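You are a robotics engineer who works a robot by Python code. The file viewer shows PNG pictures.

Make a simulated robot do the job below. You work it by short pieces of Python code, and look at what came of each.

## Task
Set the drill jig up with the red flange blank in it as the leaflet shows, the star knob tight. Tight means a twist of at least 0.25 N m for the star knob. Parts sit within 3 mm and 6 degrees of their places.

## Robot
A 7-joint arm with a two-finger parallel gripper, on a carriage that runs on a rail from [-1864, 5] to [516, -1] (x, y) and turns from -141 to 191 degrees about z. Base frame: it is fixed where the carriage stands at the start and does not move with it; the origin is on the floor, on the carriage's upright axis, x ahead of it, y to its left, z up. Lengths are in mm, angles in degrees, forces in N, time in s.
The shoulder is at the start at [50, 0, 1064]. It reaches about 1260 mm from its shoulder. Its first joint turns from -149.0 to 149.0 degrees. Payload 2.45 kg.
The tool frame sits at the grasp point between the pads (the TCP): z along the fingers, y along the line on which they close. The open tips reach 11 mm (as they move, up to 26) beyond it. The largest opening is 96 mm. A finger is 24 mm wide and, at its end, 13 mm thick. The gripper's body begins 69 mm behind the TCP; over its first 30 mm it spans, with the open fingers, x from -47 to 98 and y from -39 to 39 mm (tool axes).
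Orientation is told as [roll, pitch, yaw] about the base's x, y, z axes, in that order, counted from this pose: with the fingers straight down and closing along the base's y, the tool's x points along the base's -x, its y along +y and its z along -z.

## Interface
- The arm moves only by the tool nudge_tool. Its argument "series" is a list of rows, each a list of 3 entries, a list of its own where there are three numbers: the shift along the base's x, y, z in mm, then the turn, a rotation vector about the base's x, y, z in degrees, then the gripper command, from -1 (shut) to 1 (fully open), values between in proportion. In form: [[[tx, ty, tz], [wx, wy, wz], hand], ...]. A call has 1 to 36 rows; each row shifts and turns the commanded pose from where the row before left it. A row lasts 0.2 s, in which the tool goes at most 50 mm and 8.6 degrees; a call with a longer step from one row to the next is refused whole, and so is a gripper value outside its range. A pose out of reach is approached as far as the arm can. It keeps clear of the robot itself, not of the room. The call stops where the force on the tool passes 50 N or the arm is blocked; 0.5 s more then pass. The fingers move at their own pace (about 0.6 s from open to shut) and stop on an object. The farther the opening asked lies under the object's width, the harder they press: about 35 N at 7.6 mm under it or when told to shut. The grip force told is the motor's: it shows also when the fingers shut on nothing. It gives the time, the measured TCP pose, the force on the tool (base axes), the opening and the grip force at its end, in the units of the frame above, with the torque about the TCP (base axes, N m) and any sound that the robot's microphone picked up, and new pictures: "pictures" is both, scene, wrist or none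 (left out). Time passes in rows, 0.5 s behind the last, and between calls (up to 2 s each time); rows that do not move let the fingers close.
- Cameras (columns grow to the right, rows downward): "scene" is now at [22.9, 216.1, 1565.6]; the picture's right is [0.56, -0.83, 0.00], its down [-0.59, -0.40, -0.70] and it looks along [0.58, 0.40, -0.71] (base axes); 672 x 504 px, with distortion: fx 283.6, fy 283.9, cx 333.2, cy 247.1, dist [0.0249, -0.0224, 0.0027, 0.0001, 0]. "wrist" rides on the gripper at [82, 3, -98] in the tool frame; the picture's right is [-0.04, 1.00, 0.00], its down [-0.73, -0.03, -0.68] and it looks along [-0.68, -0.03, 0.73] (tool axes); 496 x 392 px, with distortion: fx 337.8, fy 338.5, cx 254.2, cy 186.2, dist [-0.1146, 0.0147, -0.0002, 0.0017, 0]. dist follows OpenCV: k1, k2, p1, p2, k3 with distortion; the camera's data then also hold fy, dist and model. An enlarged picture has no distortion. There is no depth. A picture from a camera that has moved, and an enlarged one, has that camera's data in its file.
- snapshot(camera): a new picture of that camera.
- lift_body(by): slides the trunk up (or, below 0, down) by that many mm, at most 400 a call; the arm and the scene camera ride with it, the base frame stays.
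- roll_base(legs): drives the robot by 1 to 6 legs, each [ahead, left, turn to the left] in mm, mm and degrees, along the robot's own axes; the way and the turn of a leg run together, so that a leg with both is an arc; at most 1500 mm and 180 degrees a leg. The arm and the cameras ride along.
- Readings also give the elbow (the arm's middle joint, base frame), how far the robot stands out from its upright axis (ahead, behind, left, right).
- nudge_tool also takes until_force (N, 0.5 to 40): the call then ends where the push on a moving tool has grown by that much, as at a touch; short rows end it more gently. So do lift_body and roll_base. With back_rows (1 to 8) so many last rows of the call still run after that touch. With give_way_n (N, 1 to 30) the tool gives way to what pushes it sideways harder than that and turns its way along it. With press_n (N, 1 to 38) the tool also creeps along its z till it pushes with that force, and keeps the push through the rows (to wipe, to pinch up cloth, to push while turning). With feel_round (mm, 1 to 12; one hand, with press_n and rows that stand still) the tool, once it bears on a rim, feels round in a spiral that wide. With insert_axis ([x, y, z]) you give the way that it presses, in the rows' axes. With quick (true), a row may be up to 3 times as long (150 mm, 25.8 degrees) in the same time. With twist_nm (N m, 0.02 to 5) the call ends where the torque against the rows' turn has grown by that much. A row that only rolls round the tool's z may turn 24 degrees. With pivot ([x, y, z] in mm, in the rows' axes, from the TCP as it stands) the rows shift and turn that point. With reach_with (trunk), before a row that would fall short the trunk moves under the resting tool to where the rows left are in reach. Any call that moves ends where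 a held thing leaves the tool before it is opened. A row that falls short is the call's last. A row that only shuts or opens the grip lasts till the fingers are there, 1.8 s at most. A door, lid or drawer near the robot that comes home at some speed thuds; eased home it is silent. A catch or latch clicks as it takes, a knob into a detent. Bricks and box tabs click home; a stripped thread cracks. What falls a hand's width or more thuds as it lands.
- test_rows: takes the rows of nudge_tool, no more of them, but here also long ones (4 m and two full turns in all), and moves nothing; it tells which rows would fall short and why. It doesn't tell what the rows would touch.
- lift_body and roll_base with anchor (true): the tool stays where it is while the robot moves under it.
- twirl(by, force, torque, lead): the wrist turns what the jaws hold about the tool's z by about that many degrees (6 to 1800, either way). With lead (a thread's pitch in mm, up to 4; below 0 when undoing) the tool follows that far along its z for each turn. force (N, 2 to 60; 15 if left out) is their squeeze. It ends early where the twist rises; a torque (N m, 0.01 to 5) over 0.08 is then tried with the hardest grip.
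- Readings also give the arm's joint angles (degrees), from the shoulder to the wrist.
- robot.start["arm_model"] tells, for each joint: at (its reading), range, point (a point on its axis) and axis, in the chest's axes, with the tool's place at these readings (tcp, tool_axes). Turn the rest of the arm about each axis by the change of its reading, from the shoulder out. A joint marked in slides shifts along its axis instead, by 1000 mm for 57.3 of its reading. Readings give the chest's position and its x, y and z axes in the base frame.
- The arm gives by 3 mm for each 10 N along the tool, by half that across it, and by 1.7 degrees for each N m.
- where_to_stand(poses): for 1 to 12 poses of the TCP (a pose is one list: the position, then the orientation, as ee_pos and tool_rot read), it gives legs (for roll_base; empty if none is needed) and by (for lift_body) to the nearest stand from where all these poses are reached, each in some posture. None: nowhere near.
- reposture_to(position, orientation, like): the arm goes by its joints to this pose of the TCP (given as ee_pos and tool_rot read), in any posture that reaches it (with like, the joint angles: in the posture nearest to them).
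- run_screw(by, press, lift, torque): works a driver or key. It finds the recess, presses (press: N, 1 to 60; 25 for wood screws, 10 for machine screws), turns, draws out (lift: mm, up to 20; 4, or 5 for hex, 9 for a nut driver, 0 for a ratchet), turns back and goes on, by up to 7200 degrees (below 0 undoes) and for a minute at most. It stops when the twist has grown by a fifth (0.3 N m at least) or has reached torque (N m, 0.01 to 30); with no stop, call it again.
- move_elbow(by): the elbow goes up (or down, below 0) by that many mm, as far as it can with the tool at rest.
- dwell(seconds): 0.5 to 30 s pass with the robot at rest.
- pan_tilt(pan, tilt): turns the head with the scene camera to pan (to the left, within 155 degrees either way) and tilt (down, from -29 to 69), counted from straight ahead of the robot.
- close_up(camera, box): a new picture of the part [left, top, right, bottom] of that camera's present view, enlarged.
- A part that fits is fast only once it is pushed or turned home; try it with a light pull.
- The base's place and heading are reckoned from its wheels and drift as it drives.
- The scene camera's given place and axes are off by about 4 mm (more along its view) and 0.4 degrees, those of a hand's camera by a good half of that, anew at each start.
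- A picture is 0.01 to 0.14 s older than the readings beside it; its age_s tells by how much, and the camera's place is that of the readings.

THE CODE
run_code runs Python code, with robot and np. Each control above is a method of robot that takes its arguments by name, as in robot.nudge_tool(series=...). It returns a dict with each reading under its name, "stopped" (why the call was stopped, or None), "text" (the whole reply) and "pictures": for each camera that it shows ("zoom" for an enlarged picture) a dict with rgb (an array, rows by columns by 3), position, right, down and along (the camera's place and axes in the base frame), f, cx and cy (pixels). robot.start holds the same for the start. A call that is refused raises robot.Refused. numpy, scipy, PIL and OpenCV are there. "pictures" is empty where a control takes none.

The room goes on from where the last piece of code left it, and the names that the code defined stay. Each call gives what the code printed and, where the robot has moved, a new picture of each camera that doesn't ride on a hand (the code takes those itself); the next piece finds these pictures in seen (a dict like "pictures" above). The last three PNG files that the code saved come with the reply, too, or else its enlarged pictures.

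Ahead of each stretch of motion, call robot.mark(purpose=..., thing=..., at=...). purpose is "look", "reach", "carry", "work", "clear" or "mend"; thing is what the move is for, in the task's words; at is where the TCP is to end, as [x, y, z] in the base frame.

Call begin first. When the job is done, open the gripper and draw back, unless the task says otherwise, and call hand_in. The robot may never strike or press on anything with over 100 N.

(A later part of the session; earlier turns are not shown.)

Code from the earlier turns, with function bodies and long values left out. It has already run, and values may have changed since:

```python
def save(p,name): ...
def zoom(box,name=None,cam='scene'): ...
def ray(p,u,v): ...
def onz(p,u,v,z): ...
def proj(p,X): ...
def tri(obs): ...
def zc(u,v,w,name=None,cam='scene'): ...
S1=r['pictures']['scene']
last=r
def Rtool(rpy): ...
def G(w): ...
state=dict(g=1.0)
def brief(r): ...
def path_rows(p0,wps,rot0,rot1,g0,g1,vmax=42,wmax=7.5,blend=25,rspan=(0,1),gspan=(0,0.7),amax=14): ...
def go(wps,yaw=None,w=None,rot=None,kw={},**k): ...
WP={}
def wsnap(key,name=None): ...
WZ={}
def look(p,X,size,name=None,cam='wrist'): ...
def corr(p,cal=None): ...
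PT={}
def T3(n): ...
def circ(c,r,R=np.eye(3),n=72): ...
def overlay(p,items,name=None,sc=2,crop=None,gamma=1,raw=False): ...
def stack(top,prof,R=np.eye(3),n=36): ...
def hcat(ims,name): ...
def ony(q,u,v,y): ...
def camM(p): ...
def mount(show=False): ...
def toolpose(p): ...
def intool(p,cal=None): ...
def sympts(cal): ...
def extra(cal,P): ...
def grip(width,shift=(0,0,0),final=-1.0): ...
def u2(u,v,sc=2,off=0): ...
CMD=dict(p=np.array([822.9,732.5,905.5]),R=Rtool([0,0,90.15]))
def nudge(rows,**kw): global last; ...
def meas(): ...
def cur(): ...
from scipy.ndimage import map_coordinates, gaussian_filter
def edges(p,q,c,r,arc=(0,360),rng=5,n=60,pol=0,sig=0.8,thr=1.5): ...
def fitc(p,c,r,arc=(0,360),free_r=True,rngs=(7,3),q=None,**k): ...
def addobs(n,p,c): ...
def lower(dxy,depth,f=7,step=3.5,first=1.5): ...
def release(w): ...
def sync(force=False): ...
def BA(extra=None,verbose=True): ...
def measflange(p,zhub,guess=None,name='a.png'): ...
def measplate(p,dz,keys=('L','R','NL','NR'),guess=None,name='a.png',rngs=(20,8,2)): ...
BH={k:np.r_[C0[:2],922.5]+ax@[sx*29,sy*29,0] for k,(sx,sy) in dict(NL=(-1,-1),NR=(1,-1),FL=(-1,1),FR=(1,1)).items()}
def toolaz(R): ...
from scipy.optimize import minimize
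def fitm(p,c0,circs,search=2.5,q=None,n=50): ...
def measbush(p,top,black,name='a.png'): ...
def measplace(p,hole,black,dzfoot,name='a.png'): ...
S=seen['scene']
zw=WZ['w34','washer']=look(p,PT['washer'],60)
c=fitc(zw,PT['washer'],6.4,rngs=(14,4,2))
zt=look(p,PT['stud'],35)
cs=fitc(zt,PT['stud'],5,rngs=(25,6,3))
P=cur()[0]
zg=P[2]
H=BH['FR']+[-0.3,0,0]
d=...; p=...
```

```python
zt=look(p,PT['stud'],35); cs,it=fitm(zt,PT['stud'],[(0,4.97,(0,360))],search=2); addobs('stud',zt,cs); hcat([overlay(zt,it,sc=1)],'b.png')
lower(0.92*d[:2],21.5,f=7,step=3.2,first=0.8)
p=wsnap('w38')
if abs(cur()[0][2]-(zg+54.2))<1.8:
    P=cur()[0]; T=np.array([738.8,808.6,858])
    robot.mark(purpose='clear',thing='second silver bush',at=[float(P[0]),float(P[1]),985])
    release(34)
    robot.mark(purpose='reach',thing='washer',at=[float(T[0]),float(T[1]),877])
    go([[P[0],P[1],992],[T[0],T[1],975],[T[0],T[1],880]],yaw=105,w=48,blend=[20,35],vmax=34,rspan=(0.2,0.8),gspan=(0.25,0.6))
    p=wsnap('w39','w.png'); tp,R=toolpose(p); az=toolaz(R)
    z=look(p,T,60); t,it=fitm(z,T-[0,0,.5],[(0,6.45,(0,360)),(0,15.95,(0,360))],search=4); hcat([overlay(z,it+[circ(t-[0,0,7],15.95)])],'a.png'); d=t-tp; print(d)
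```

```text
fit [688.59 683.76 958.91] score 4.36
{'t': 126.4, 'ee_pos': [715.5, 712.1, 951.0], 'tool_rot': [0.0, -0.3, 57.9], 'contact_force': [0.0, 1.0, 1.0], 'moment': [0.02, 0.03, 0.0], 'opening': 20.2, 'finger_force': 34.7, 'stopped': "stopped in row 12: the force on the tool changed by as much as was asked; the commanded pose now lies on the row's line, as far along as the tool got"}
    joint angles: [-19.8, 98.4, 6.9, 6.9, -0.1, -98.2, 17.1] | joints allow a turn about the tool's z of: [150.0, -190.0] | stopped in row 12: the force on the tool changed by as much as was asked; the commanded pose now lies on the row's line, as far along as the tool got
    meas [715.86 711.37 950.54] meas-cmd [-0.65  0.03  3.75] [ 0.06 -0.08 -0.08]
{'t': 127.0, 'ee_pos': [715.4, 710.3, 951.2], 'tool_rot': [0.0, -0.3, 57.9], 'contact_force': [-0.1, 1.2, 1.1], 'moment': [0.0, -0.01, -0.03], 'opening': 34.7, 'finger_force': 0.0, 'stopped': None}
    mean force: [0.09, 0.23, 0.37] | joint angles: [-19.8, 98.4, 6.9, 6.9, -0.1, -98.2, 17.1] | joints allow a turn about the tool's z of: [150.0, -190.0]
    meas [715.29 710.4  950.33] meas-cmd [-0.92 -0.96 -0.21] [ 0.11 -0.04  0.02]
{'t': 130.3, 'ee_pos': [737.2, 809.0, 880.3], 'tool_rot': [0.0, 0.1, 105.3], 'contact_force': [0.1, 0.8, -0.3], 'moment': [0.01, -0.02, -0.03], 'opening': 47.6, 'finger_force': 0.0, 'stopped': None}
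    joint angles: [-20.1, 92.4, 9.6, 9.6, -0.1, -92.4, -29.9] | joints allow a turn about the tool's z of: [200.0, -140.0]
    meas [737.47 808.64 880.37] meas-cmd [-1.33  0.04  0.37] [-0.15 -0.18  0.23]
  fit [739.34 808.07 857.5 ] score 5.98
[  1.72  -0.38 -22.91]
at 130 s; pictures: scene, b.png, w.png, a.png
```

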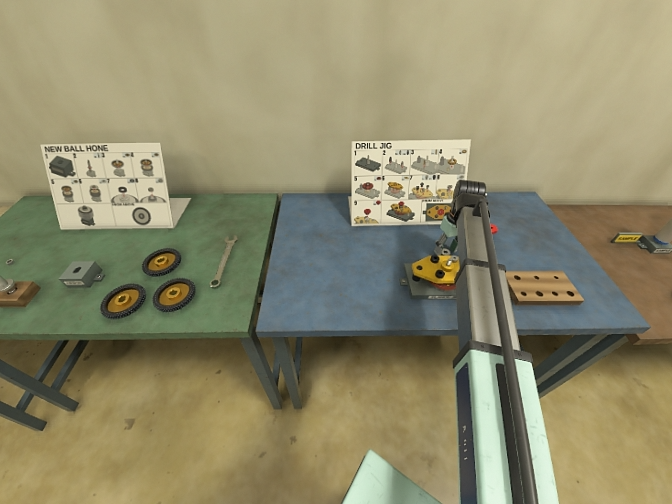

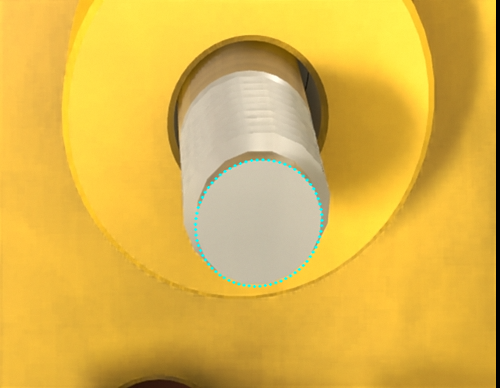

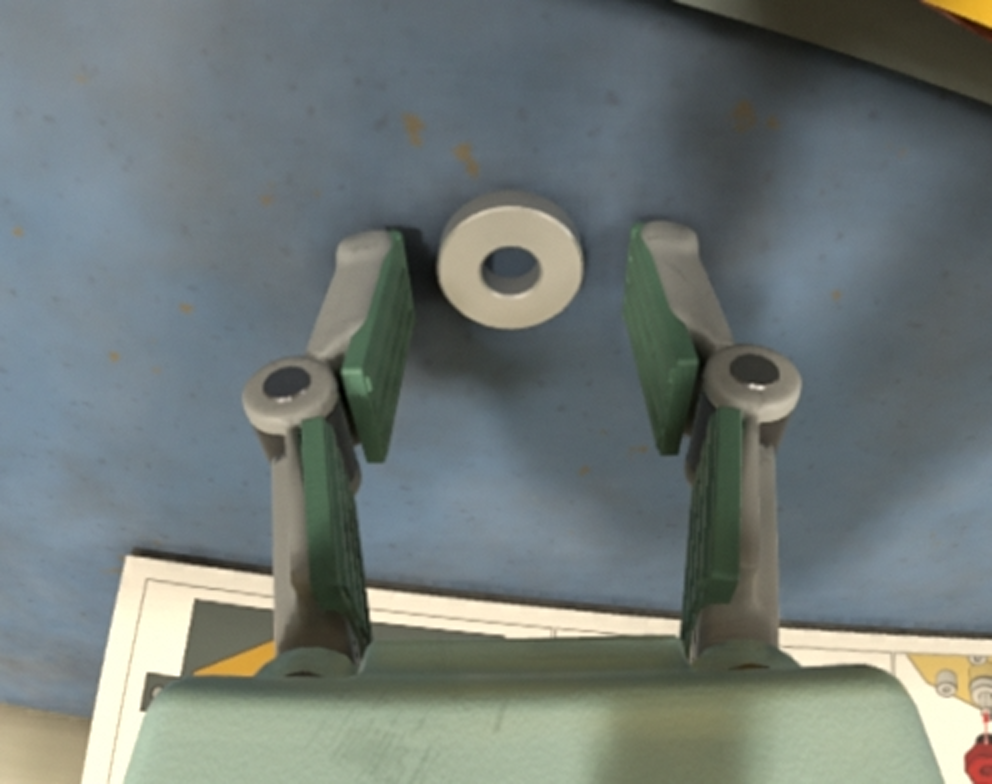

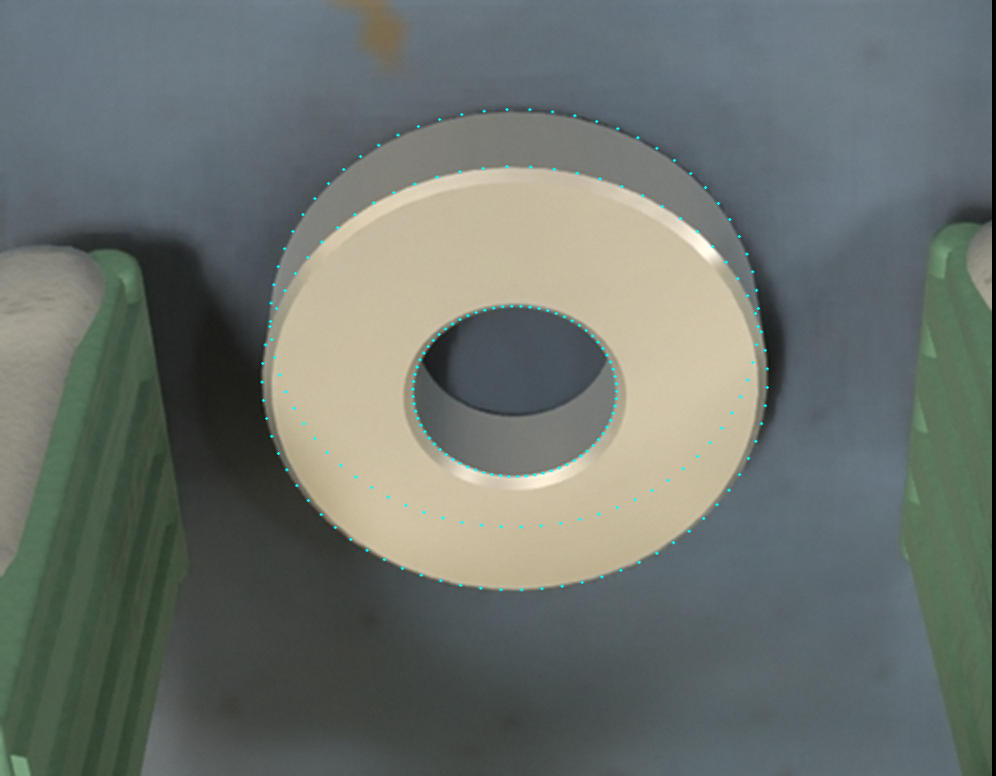

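```python
addobs('washer',z,t)
grip(32,(d[0]*0.95,d[1],-3.1))
P=cur()[0]; zg=P[2]; H=PT['stud']
if abs(last['opening']-32)<2.5:
    robot.mark(purpose='carry',thing='washer',at=[float(H[0]),float(H[1]),963.7])
    go([[P[0],P[1],1018],[H[0]-.4,H[1]-.6,1018],[H[0]-.4,H[1]-.6,zg+109+4]],yaw=90,blend=[50,20],vmax=34,rspan=(0.25,0.85))
    p=wsnap('w40','w.png'); tp,R=toolpose(p); az=toolaz(R)
    z=look(p,tp-[0,0,28],56); t,it=fitm(z,tp-[0,0,zg-857.5],[(0,6.45,(0,360)),(0,15.95,[(az-70,az+70),(az+110,az+250)])],search=2)
    s,i2=fitm(z,H,[(0,4.97,(az+120,az+240))],search=2.0); hb,i3=fitm(z,np.r_[H[:2],935.8],[(0,16.95,(az-70,az+70))],search=2.5)
    hcat([overlay(z,it+i2+i3),overlay(z,[])],'a.png'); print('stud-washer',s-t,'hub-washer',hb-t,t-tp)
```

```text
{'t': 131.9, 'ee_pos': [739.2, 807.2, 878.7], 'tool_rot': [0.1, 0.1, 105.3], 'contact_force': [-0.3, -0.1, -0.1], 'moment': [0.0, 0.01, 0.0], 'opening': 31.6, 'finger_force': 33.5, 'stopped': None}
    mean force: [0.21, -0.02, 0.16] | joint angles: [-20.0, 92.2, 9.6, 9.6, -0.1, -92.2, -30.0] | joints allow a turn about the tool's z of: [200.0, -140.0]
    meas [739.09 807.16 878.31] meas-cmd [-0.75 -1.08  1.24] [-0.05 -0.06  0.14]
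{'t': 134.8, 'ee_pos': [688.3, 682.9, 988.7], 'tool_rot': [0.2, 0.1, 89.9], 'contact_force': [0.2, 0.1, -1.4], 'moment': [-0.02, -0.02, 0.02], 'opening': 31.6, 'finger_force': 33.5, 'stopped': None}
    joint angles: [-21.3, 102.0, 6.2, 6.2, 0.2, -102.2, -13.3] | joints allow a turn about the tool's z of: [180.0, -150.0]
    meas [688.84 683.02 988.73] meas-cmd [ 1.21 -0.29 -1.9 ] [-0.09  0.19 -0.01]
  fit [689.12 683.84 968.61] score 4.08
  fit [688.33 683.3  958.91] score 4.94
  fit [687.87 682.99 935.8 ] score 2.04
stud-washer [-0.8  -0.54 -9.7 ] hub-washer [ -1.26  -0.85 -32.81] [ -0.     0.75 -20.13]
at 135 s; pictures: scene, w.png, a.png
```

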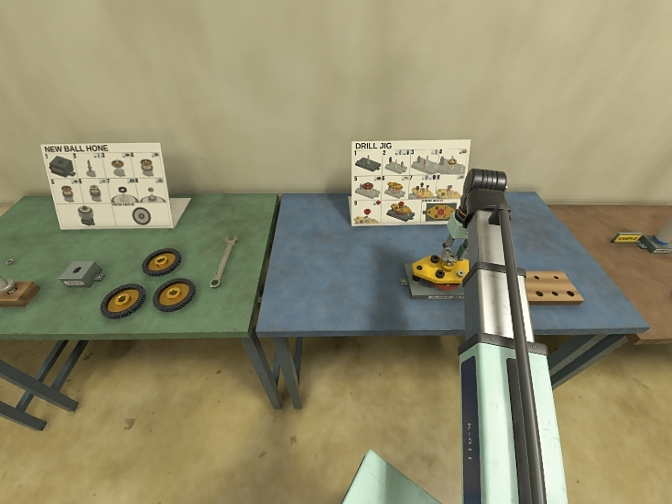

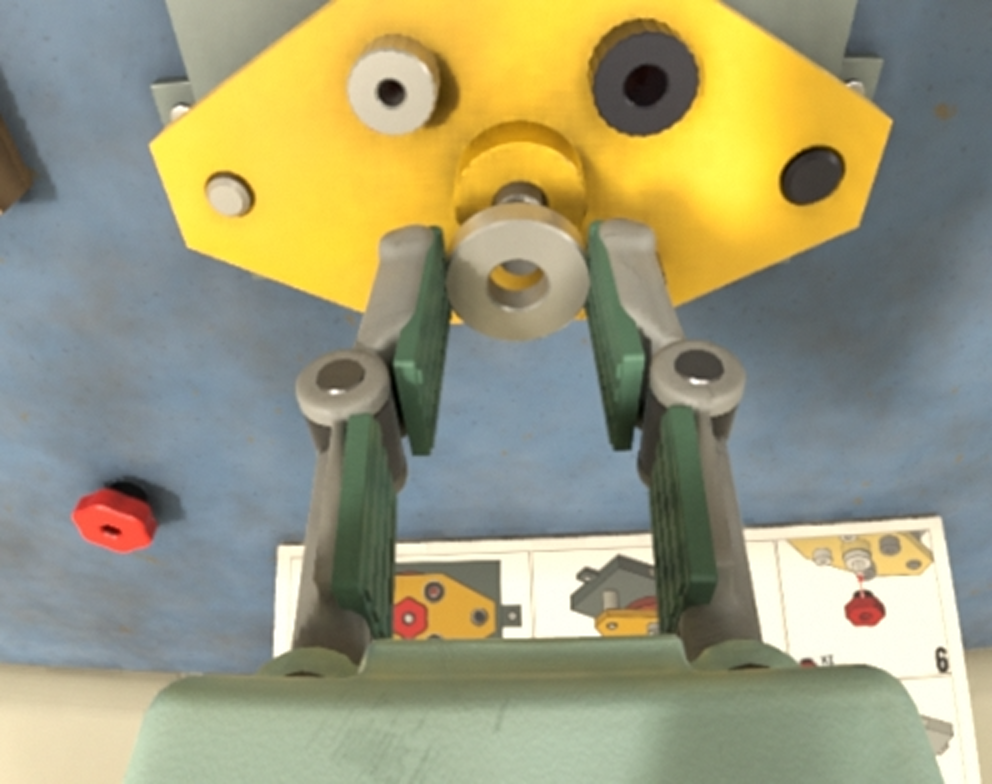

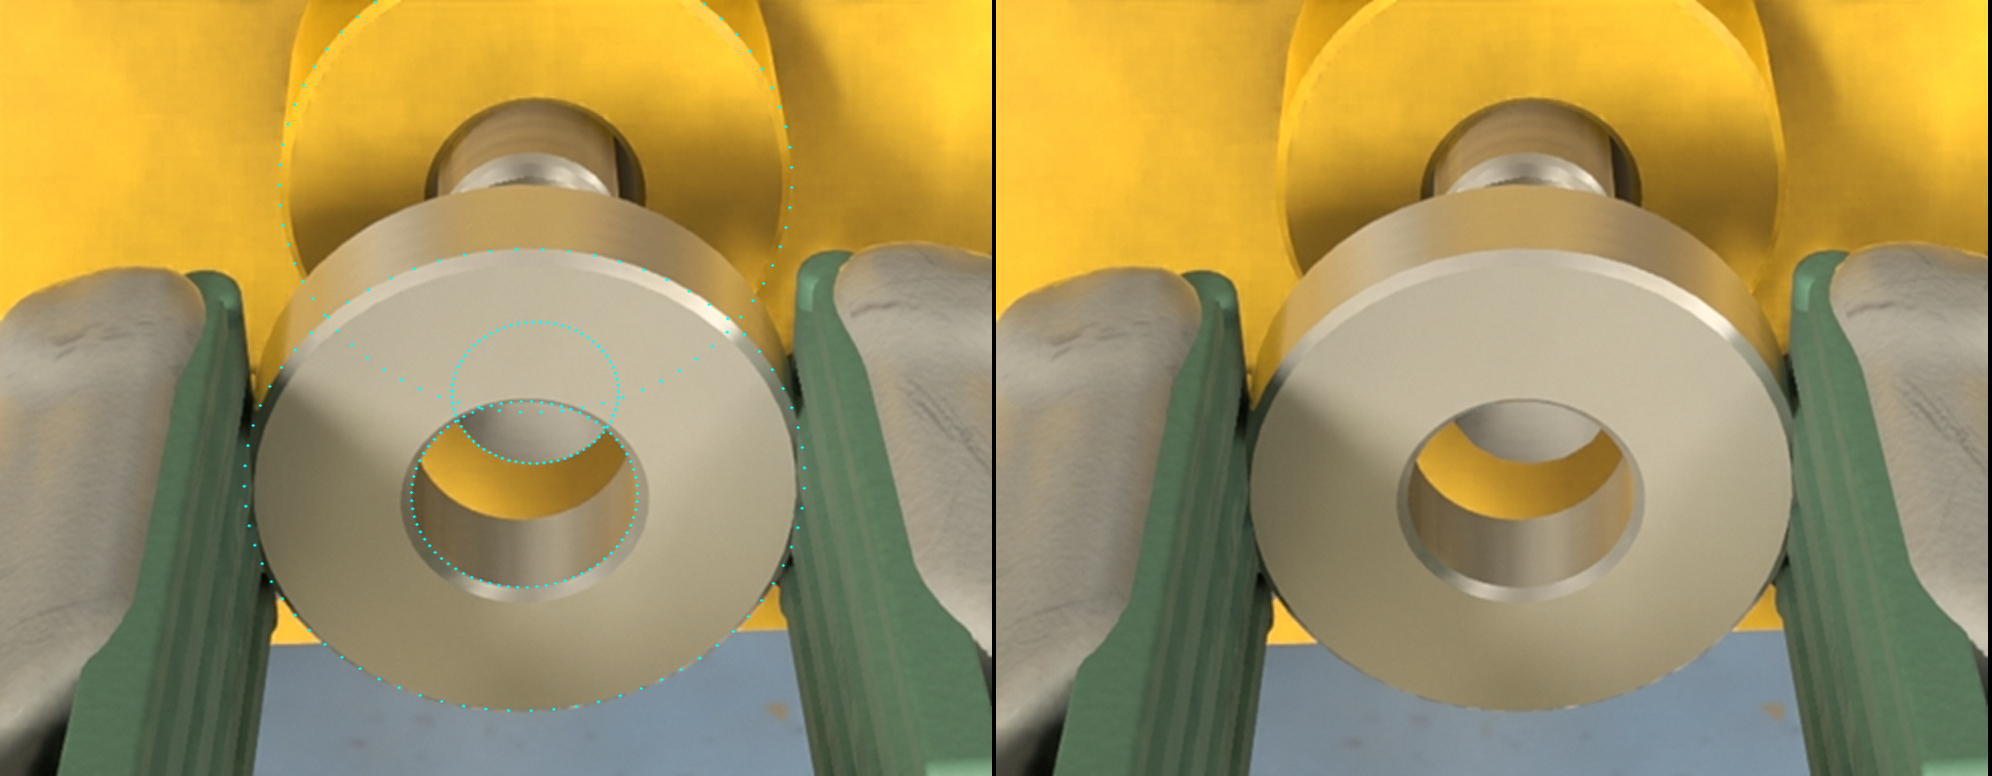

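```python
addobs('stud',z,s)
lower((-0.75,-0.65),24.8,f=7,step=3.4,first=0.6)
p=wsnap('w41','w.png')
zk=WZ['w41','knob']=look(p,PT['knob']-[0,0,12],85)
zt=look(p,PT['stud'],35); cs,it=fitm(zt,PT['stud'],[(0,4.97,(0,360))],search=2); addobs('stud',zt,cs)
def extra2(cal,P):
    return extra(cal,P)+[(np.linalg.norm(P['holeL']-P['holeR'])-160)/0.1,(np.linalg.norm(P['pl_L']-P['pl_R'])-160)/0.2]
MT=mount(); BA(extra2,False); print({k:PT[k] for k in('holeL','stud','knob','washer')}); print(MT[0],intool(p)['position'])
q=corr(WZ['w1','knob']); K=PT['knob']
lob=np.array([onz(q,u,v,K[2]-1.5) for u,v in ((214,108),(331,114),(356,203),(278,293),(165,291),(133,206))])
print(lob.mean(0)); dd=lob-lob.mean(0); print(np.linalg.norm(dd,axis=1),np.degrees(np.arctan2(dd[:,1],dd[:,0]))%60)
def star(c,ph,r0=22.3,a=1.8,n=90):
    t=np.linspace(0,2*np.pi,n,endpoint=False); r=r0+a*np.cos(6*(t-np.radians(ph))); return np.array(c)+np.stack([r*np.cos(t),r*np.sin(t),0*t],1)
ph=np.mean(np.degrees(np.arctan2(dd[:,1],dd[:,0]))%60); rr=np.linalg.norm(dd,axis=1).mean()
it=[star(K-[0,0,1.5],ph,rr-1.8),star(K-[0,0,14.5],ph,rr-1.8),circ(np.r_[K[:2],851],13)]
hcat([overlay(WZ['w1','knob'],it),overlay(WZ['w7','knob'],it)],'a.png'); hcat([overlay(zk,it,gamma=.7),overlay(WZ['w4','knob'],it,gamma=.7)],'b.png')
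```

```text
{'t': 137.6, 'ee_pos': [688.0, 683.0, 963.8], 'tool_rot': [0.2, 0.0, 89.9], 'contact_force': [-1.3, 0.6, 4.8], 'moment': [-0.01, 0.02, -0.03], 'opening': 31.6, 'finger_force': 33.6, 'stopped': None}
    joint angles: [-21.4, 99.9, 6.1, 6.1, 0.2, -100.0, -13.3] | joints allow a turn about the tool's z of: [180.0, -160.0]
    meas [687.34 682.47 963.82] meas-cmd [-0.08 -0.06  2.85] [-0.06  0.17 -0.03]
  fit [687.19 683.24 958.91] score 4.59
cost 80.3623195509226 dof 149
s [ 2.31  0.29  2.99 -0.28  0.15  0.14] w [-2.2  -0.62 -3.55 -0.15  0.3  -0.12] +- [0.19 1.27 1.43 0.07 0.07 0.04] odo [ 0.5   1.64 -0.01]
{'holeL': array([608.1 , 683.87, 872.62]), 'stud': array([688.03, 683.7 , 959.15]), 'knob': array([928.27, 909.25, 877.77]), 'washer': array([739.13, 808.45, 858.27])}
[ 81.86   2.82 -97.87] [  84.81    0.73 -100.06]
[928.12 909.35 876.27]
[23.32 23.12 23.17 23.37 23.57 23.66] [21.78 19.42 24.08 23.54 19.7  23.75]
at 138 s; pictures: scene, w.png, a.png, b.png
```

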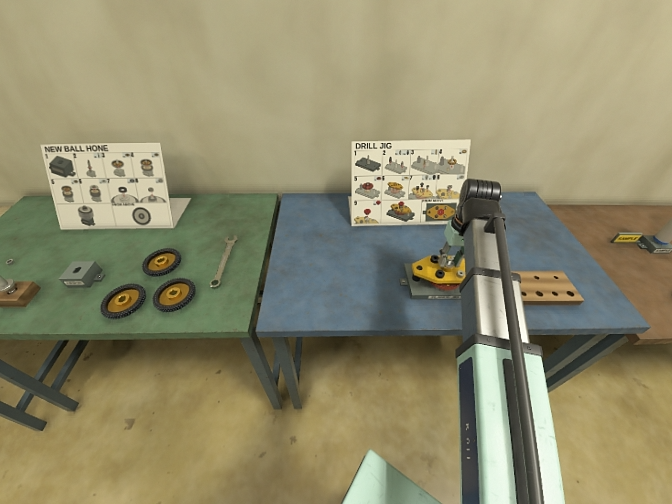

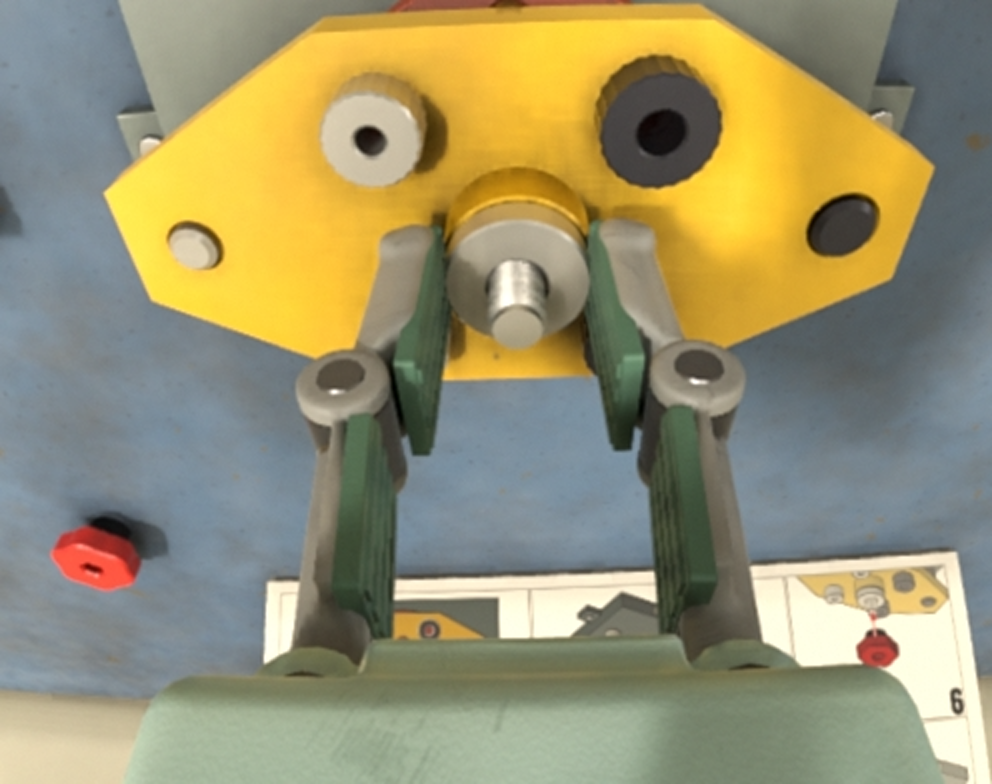

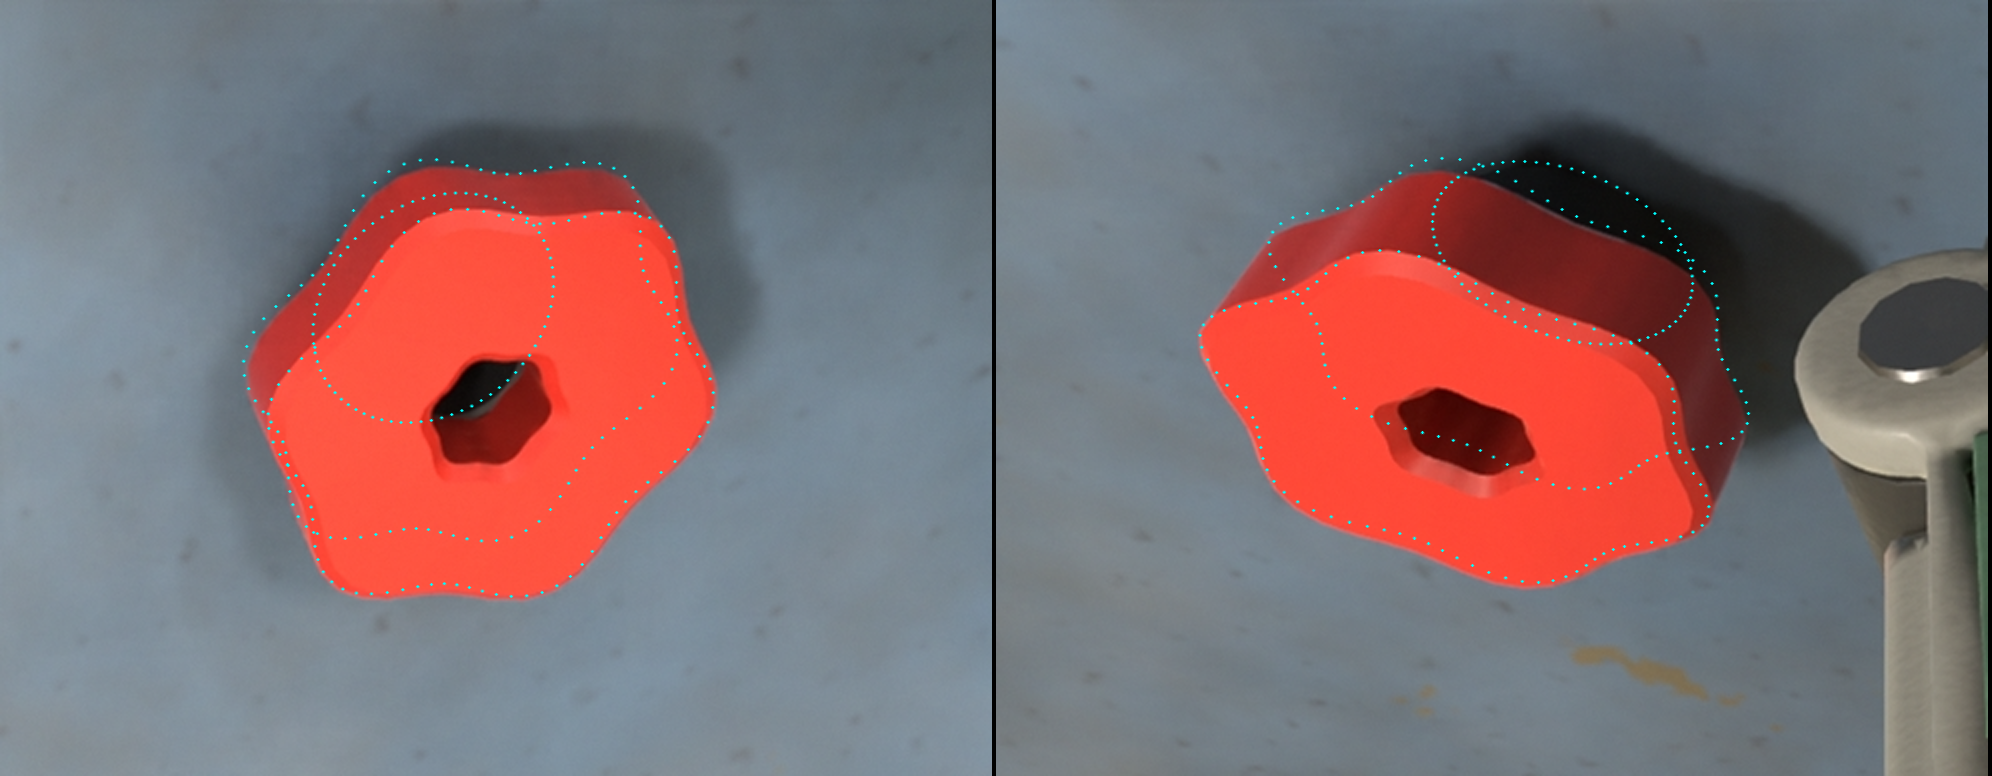

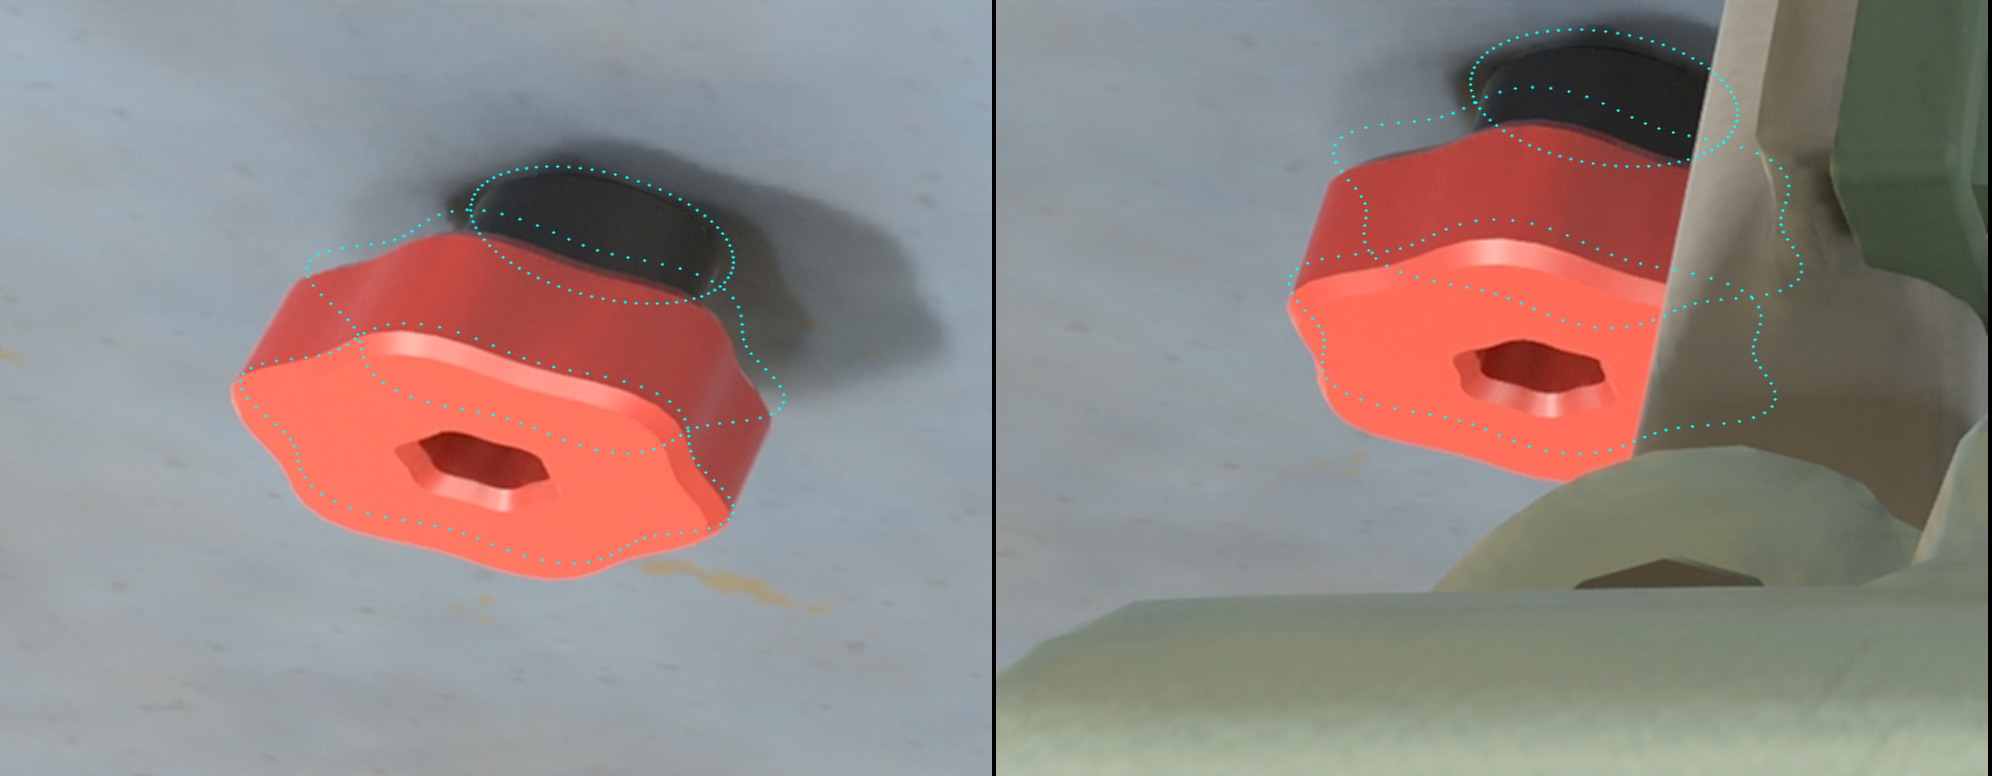

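```python
REF={}
tp,R=toolpose(p); az=toolaz(R)
for k,blk in (('NL',True),('NR',False)):
    zz=look(p,BH[k]+[0,0,12],40); t,i=fitm(zz,BH[k]+[0,0,12.3],[(0,5.45 if blk else 3.85,(az+100,az+260)),(-.6,4.9 if blk else 3.22,(0,360))],search=3); REF[k]=t-cs
zz=look(p,np.r_[cs[:2],930],50); t,i=fitm(zz,np.r_[cs[:2],922.8],[(0,16.95,(az-60,az+60))],search=2); REF['hub']=t-cs
for k,c0,r in (('L',PT['holeL'],6.5),('R',PT['holeR'],4.5)):
    zz=look(p,np.r_[c0[:2],925.5],40); t,i=fitm(zz,np.r_[c0[:2],925.8],[(0,r,(0,360)),(-1.5,r+1.47,(0,360))],search=2.5); REF[k]=t-cs
print(REF)
P=cur()[0]; T=PT['knob'].copy(); T[2]=878.5
robot.mark(purpose='clear',thing='washer',at=[float(P[0]),float(P[1]),1000])
release(44)
robot.mark(purpose='reach',thing='star knob',at=[float(T[0]),float(T[1]),890])
go([[P[0],P[1],1012],[T[0]-.5,T[1],975],[T[0]-.5,T[1],891.5]],yaw=142,w=62,blend=[20,45],vmax=40,rspan=(0.12,0.85),gspan=(0.2,0.5))
p=wsnap('w42','w.png'); tp,R=toolpose(p)
z=look(p,T-[0,0,8],80); hcat([overlay(z,[star(T-[0,0,1.5],22,21.8,1.6),circ(np.r_[T[:2],851],12.5)],gamma=.8)],'a.png')
```

```text
fit [657.95 654.28 934.8 ] score 3.34
  fit [716.58 653.66 934.8 ] score 4.70
  fit [687.57 683.1  922.8 ] score 3.91
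  fit [607.94 683.49 925.8 ] score 3.85
  fit [767.87 683.03 925.8 ] score 4.21
{'NL': array([-29.24, -28.96, -24.11]), 'NR': array([ 29.38, -29.58, -24.11]), 'hub': array([  0.38,  -0.14, -36.11]), 'L': array([-79.26,   0.25, -33.11]), 'R': array([ 80.68,  -0.21, -33.11])}
{'t': 138.6, 'ee_pos': [688.0, 683.0, 963.8], 'tool_rot': [0.2, 0.0, 89.9], 'contact_force': [-0.3, 0.0, 0.1], 'moment': [0.0, 0.01, -0.02], 'opening': 43.6, 'finger_force': 0.0, 'stopped': None}
    mean force: [-0.15, -0.21, 0.24] | joint angles: [-21.4, 100.0, 6.0, 6.0, 0.2, -100.0, -13.3] | joints allow a turn about the tool's z of: [180.0, -160.0]
    meas [687.33 682.46 963.76] meas-cmd [-0.06 -0.04 -0.06] [-0.01  0.12 -0.01]
{'t': 142.0, 'ee_pos': [928.2, 909.9, 889.8], 'tool_rot': [-0.1, 0.2, 141.9], 'contact_force': [0.0, 0.7, -0.9], 'moment': [0.01, -0.01, -0.02], 'opening': 62.7, 'finger_force': 0.1, 'stopped': None}
    joint angles: [-10.6, 92.5, 14.2, 14.2, -0.2, -92.5, -76.1] | joints allow a turn about the tool's z of: [240.0, -90.0]
    meas [927.97 909.75 889.25] meas-cmd [ 0.2   0.5  -2.25] [-0.04 -0.12 -0.12]
at 142 s; pictures: scene, w.png, a.png
```

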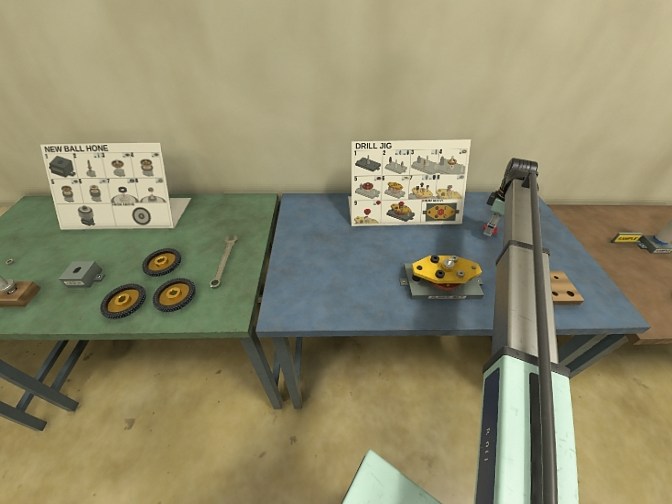

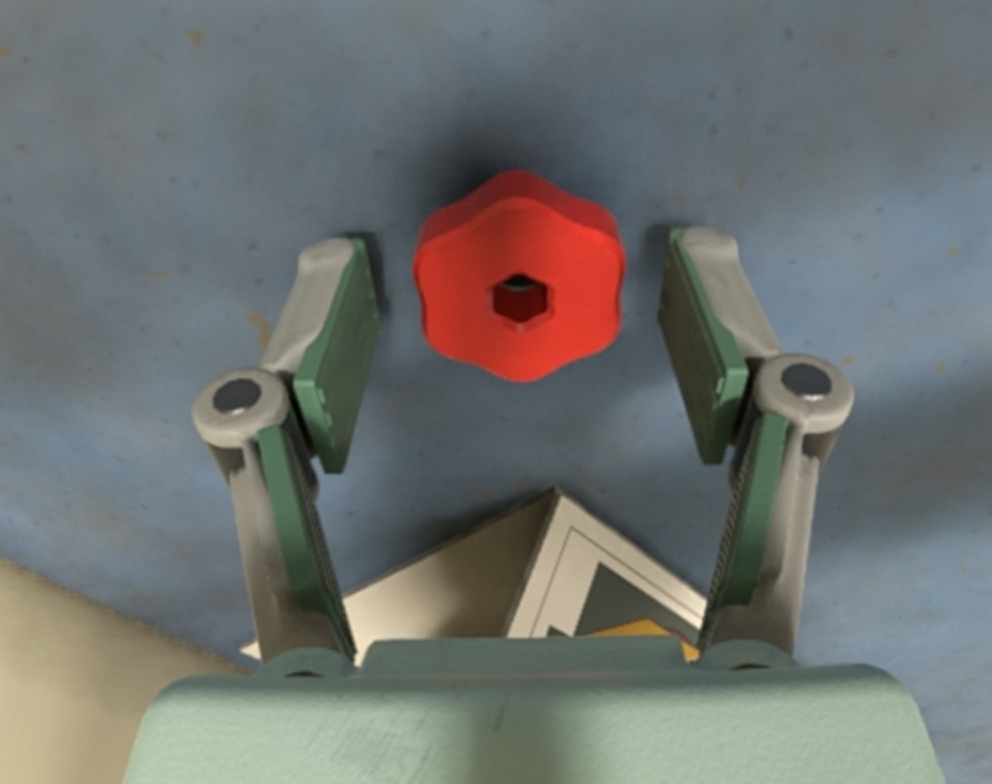

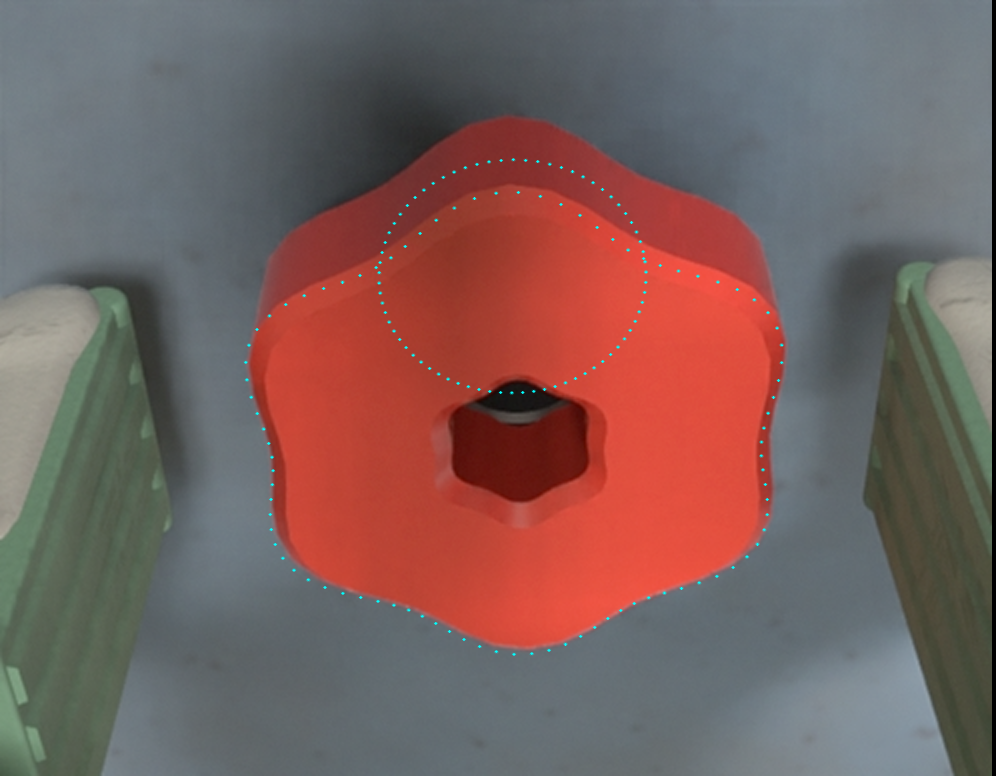

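```python
def fitstar(p,c0,ph0):
    q=corr(p); im=255*(np.asarray(p['rgb'])/255.)**0.7
    best=None
    for sg in (3,1.5,0.9):
        gm=np.sqrt((gaussian_filter(im,(sg,sg,0),order=(0,1,0))**2+gaussian_filter(im,(sg,sg,0),order=(1,0,0))**2).sum(2))
        def pts(x): 
            c=np.array(c0)+[x[0],x[1],0]; return np.r_[star(c,ph0+x[2],x[3],x[4],180),star(c,ph0+x[2],x[5],x[4]*x[5]/x[3],60)]
        def sc(x):
            uv=proj(q,pts(x)); return -np.sqrt(map_coordinates(gm,[uv[:,1],uv[:,0]],order=1)).mean()
        x0=np.array([0,0,0,21.8,1.5,5.9]) if best is None else best
        best=minimize(sc,x0,method='Nelder-Mead',options=dict(initial_simplex=np.r_[[x0],x0+np.diag([.3,.3,.5,.2,.1,.1])],xatol=.003,maxiter=1500)).x
    c=np.array(c0)+[best[0],best[1],0]; print('  star',c,'phase',ph0+best[2],best[3:]); return c,ph0+best[2],[pts(best)[::2]]
c,ph,it=fitstar(z,np.r_[T[:2],876.8],22); d=c-tp; print(d,R.T@d); hcat([overlay(z,it,sc=1)],'b.png')
S=seen['scene']; S['key']='s1'; look(S,[688,684,905],290,'c.png',cam='scene')
assert np.linalg.norm(d[:2])<2.5
CMD['p'][2]=889.3
grip(42,(d[0],d[1],0.3))
p=wsnap('w43'); tp,R=toolpose(p)
z=look(p,np.r_[tp[:2],870],80); c,ph,it=fitstar(z,np.r_[tp[:2],876.8],22); print(c-tp,R.T@(c-tp)); KT=R.T@(c-tp); hcat([overlay(z,it)],'a.png')
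```

```text
star [928.48 908.68 876.8 ] phase 22.48989933275414 [21.94  1.35  5.88]
[  0.63  -0.99 -12.16] [ 1.09  0.4  12.16]
{'t': 143.2, 'ee_pos': [927.6, 909.1, 888.4], 'tool_rot': [-0.1, 0.2, 141.9], 'contact_force': [-0.1, -0.5, 0.5], 'moment': [0.02, -0.01, 0.02], 'opening': 46.9, 'finger_force': 32.8, 'stopped': None}
    mean force: [-0.21, 0.46, 0.25] | joint angles: [-10.6, 92.5, 14.2, 14.2, -0.2, -92.4, -76.2] | joints allow a turn about the tool's z of: [240.0, -90.0]
    meas [928.1  908.9  889.61] meas-cmd [-0.4   0.42  0.01] [-0.04 -0.07 -0.02]
  star [927.62 909.44 876.8 ] phase 22.493757495191954 [22.37  1.34  5.99]
[ -0.74   0.65 -13.46] [-1.01 -0.05 13.46]
at 143 s; pictures: scene, b.png, c.png, a.png
```

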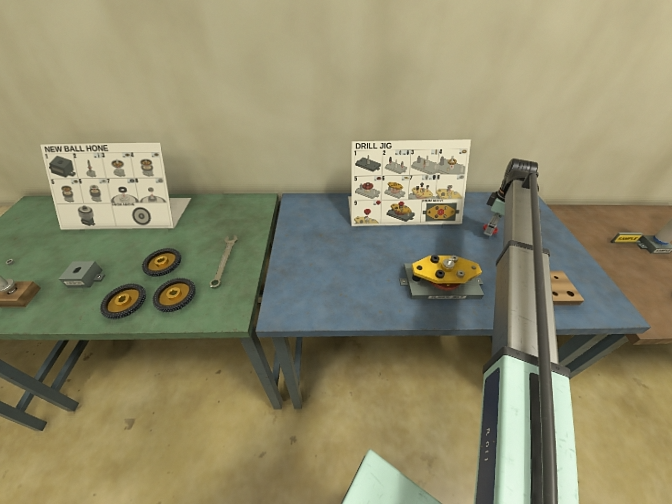

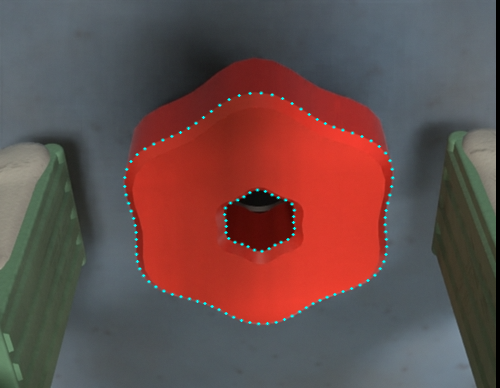

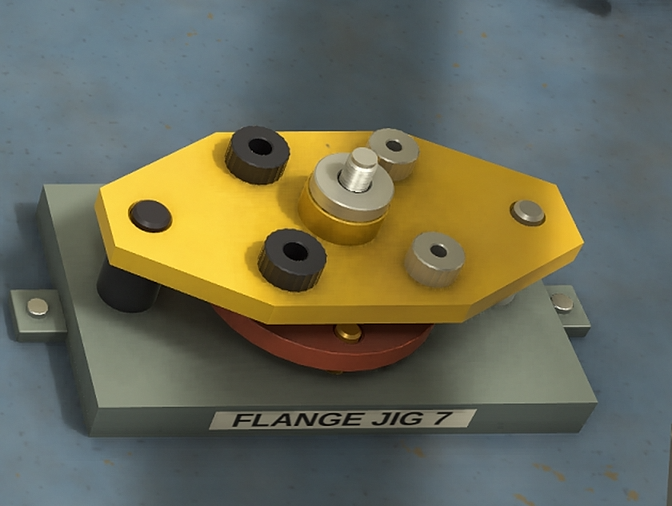

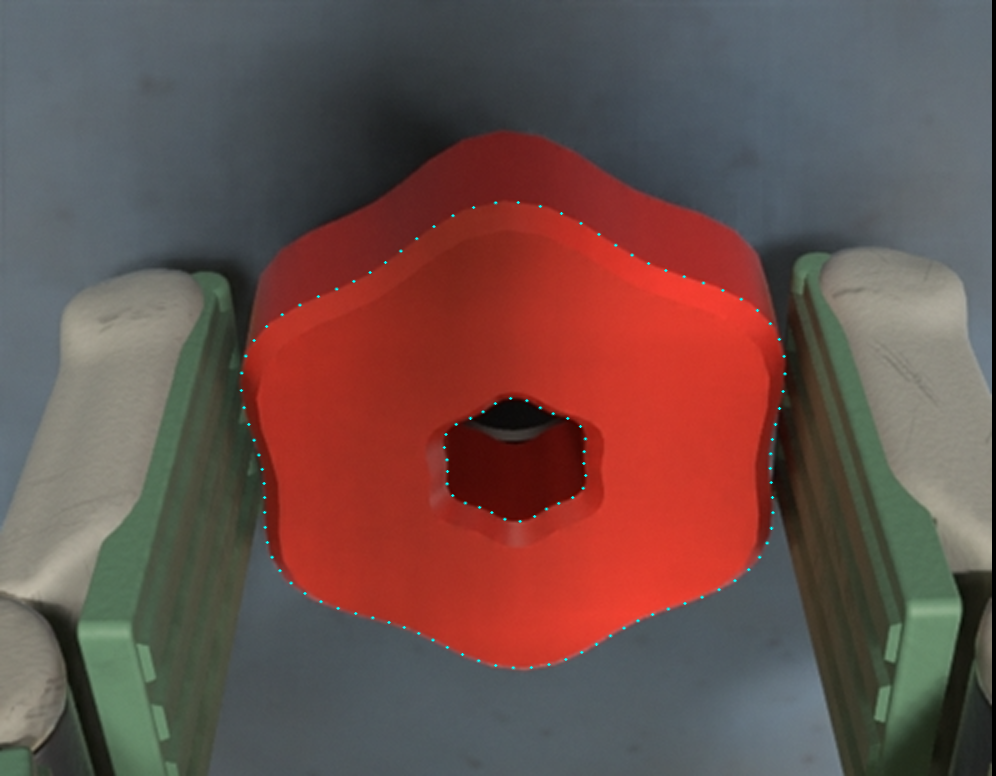

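```python
KT=np.array([-0.24,-0.05,12.5])
P=cur()[0]; H=PT['stud']
robot.mark(purpose='carry',thing='star knob',at=[float(H[0]),float(H[1]),996])
rows=path_rows(P,[[P[0],P[1],985],[H[0]+90,H[1]+85,1032],[H[0]-.5,H[1]-.3,1032],[H[0]-.5,H[1]-.3,1004]],cur()[1],Rtool([0,0,228]),state['g'],state['g'],blend=[45,55,20],vmax=38,wmax=8.3,rspan=(0.08,0.93))
t=robot.test_rows(series=rows)['text']; print(len(rows),t); assert 'every row is in reach' in t
nudge(rows)
p=wsnap('w44','w.png'); tp,R=toolpose(p); az=toolaz(R)
def jigcentre(p,name='a.png'):
    tp,R=toolpose(p); az=toolaz(R); out={}; ims=[]
    for k,r in (('L',6.5),('R',4.5)):
        c0=H+REF[k]; zz=look(p,c0,40); t,i=fitm(zz,c0,[(0,r,(0,360)),(-1.5,r+1.47,(0,360))],search=3.5); out[k]=t-REF[k]; ims.append(overlay(zz,i,sc=1,gamma=.7))
    c0=H+REF['hub']; zz=look(p,c0+[0,0,10],60); t,i=fitm(zz,c0,[(0,16.95,(az-50,az+50))],search=3.5); out['hub']=t-REF['hub']; ims.append(overlay(zz,i,sc=1))
    zz=look(p,tp+R@KT,70); c,ph,it=fitstar(zz,tp+R@KT,(az+0.5)%60); ims.append(overlay(zz,it,sc=1)); hcat(ims,name)
    print(out,'knob in tool',R.T@(c-tp),'knob foot',c+R@[0,0,26.5]); return out,c+R@[0,0,26.5]
out,foot=jigcentre(p)
```

```text
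16 every row is in reach
{'t': 146.8, 'ee_pos': [688.5, 684.0, 1003.2], 'tool_rot': [-0.3, -0.3, -131.8], 'contact_force': [0.4, 0.0, -1.0], 'moment': [0.01, 0.01, 0.01], 'opening': 46.9, 'finger_force': 32.6, 'stopped': None}
    joint angles: [-21.3, 103.2, 6.3, 6.3, 0.4, -103.3, -151.5] | joints allow a turn about the tool's z of: [320.0, -20.0]
    meas [ 688.8   684.19 1002.43] meas-cmd [ 1.27  0.79 -1.57] [-0.01  0.48  0.14]
  fit [609.16 686.37 926.04] score 1.61
  fit [765.18 680.13 926.04] score 0.10
  fit [687.87 684.29 923.04] score 4.33
  star [688.65 684.15 989.52] phase 49.09519516772595 [22.16  1.4   5.96]
{'L': array([688.41, 686.13, 959.15]), 'R': array([684.5 , 680.34, 959.15]), 'hub': array([687.49, 684.43, 959.15])} knob in tool [-0.24 -0.06 12.5 ] knob foot [688.43 684.15 963.02]
at 147 s; pictures: scene, w.png, a.png
```

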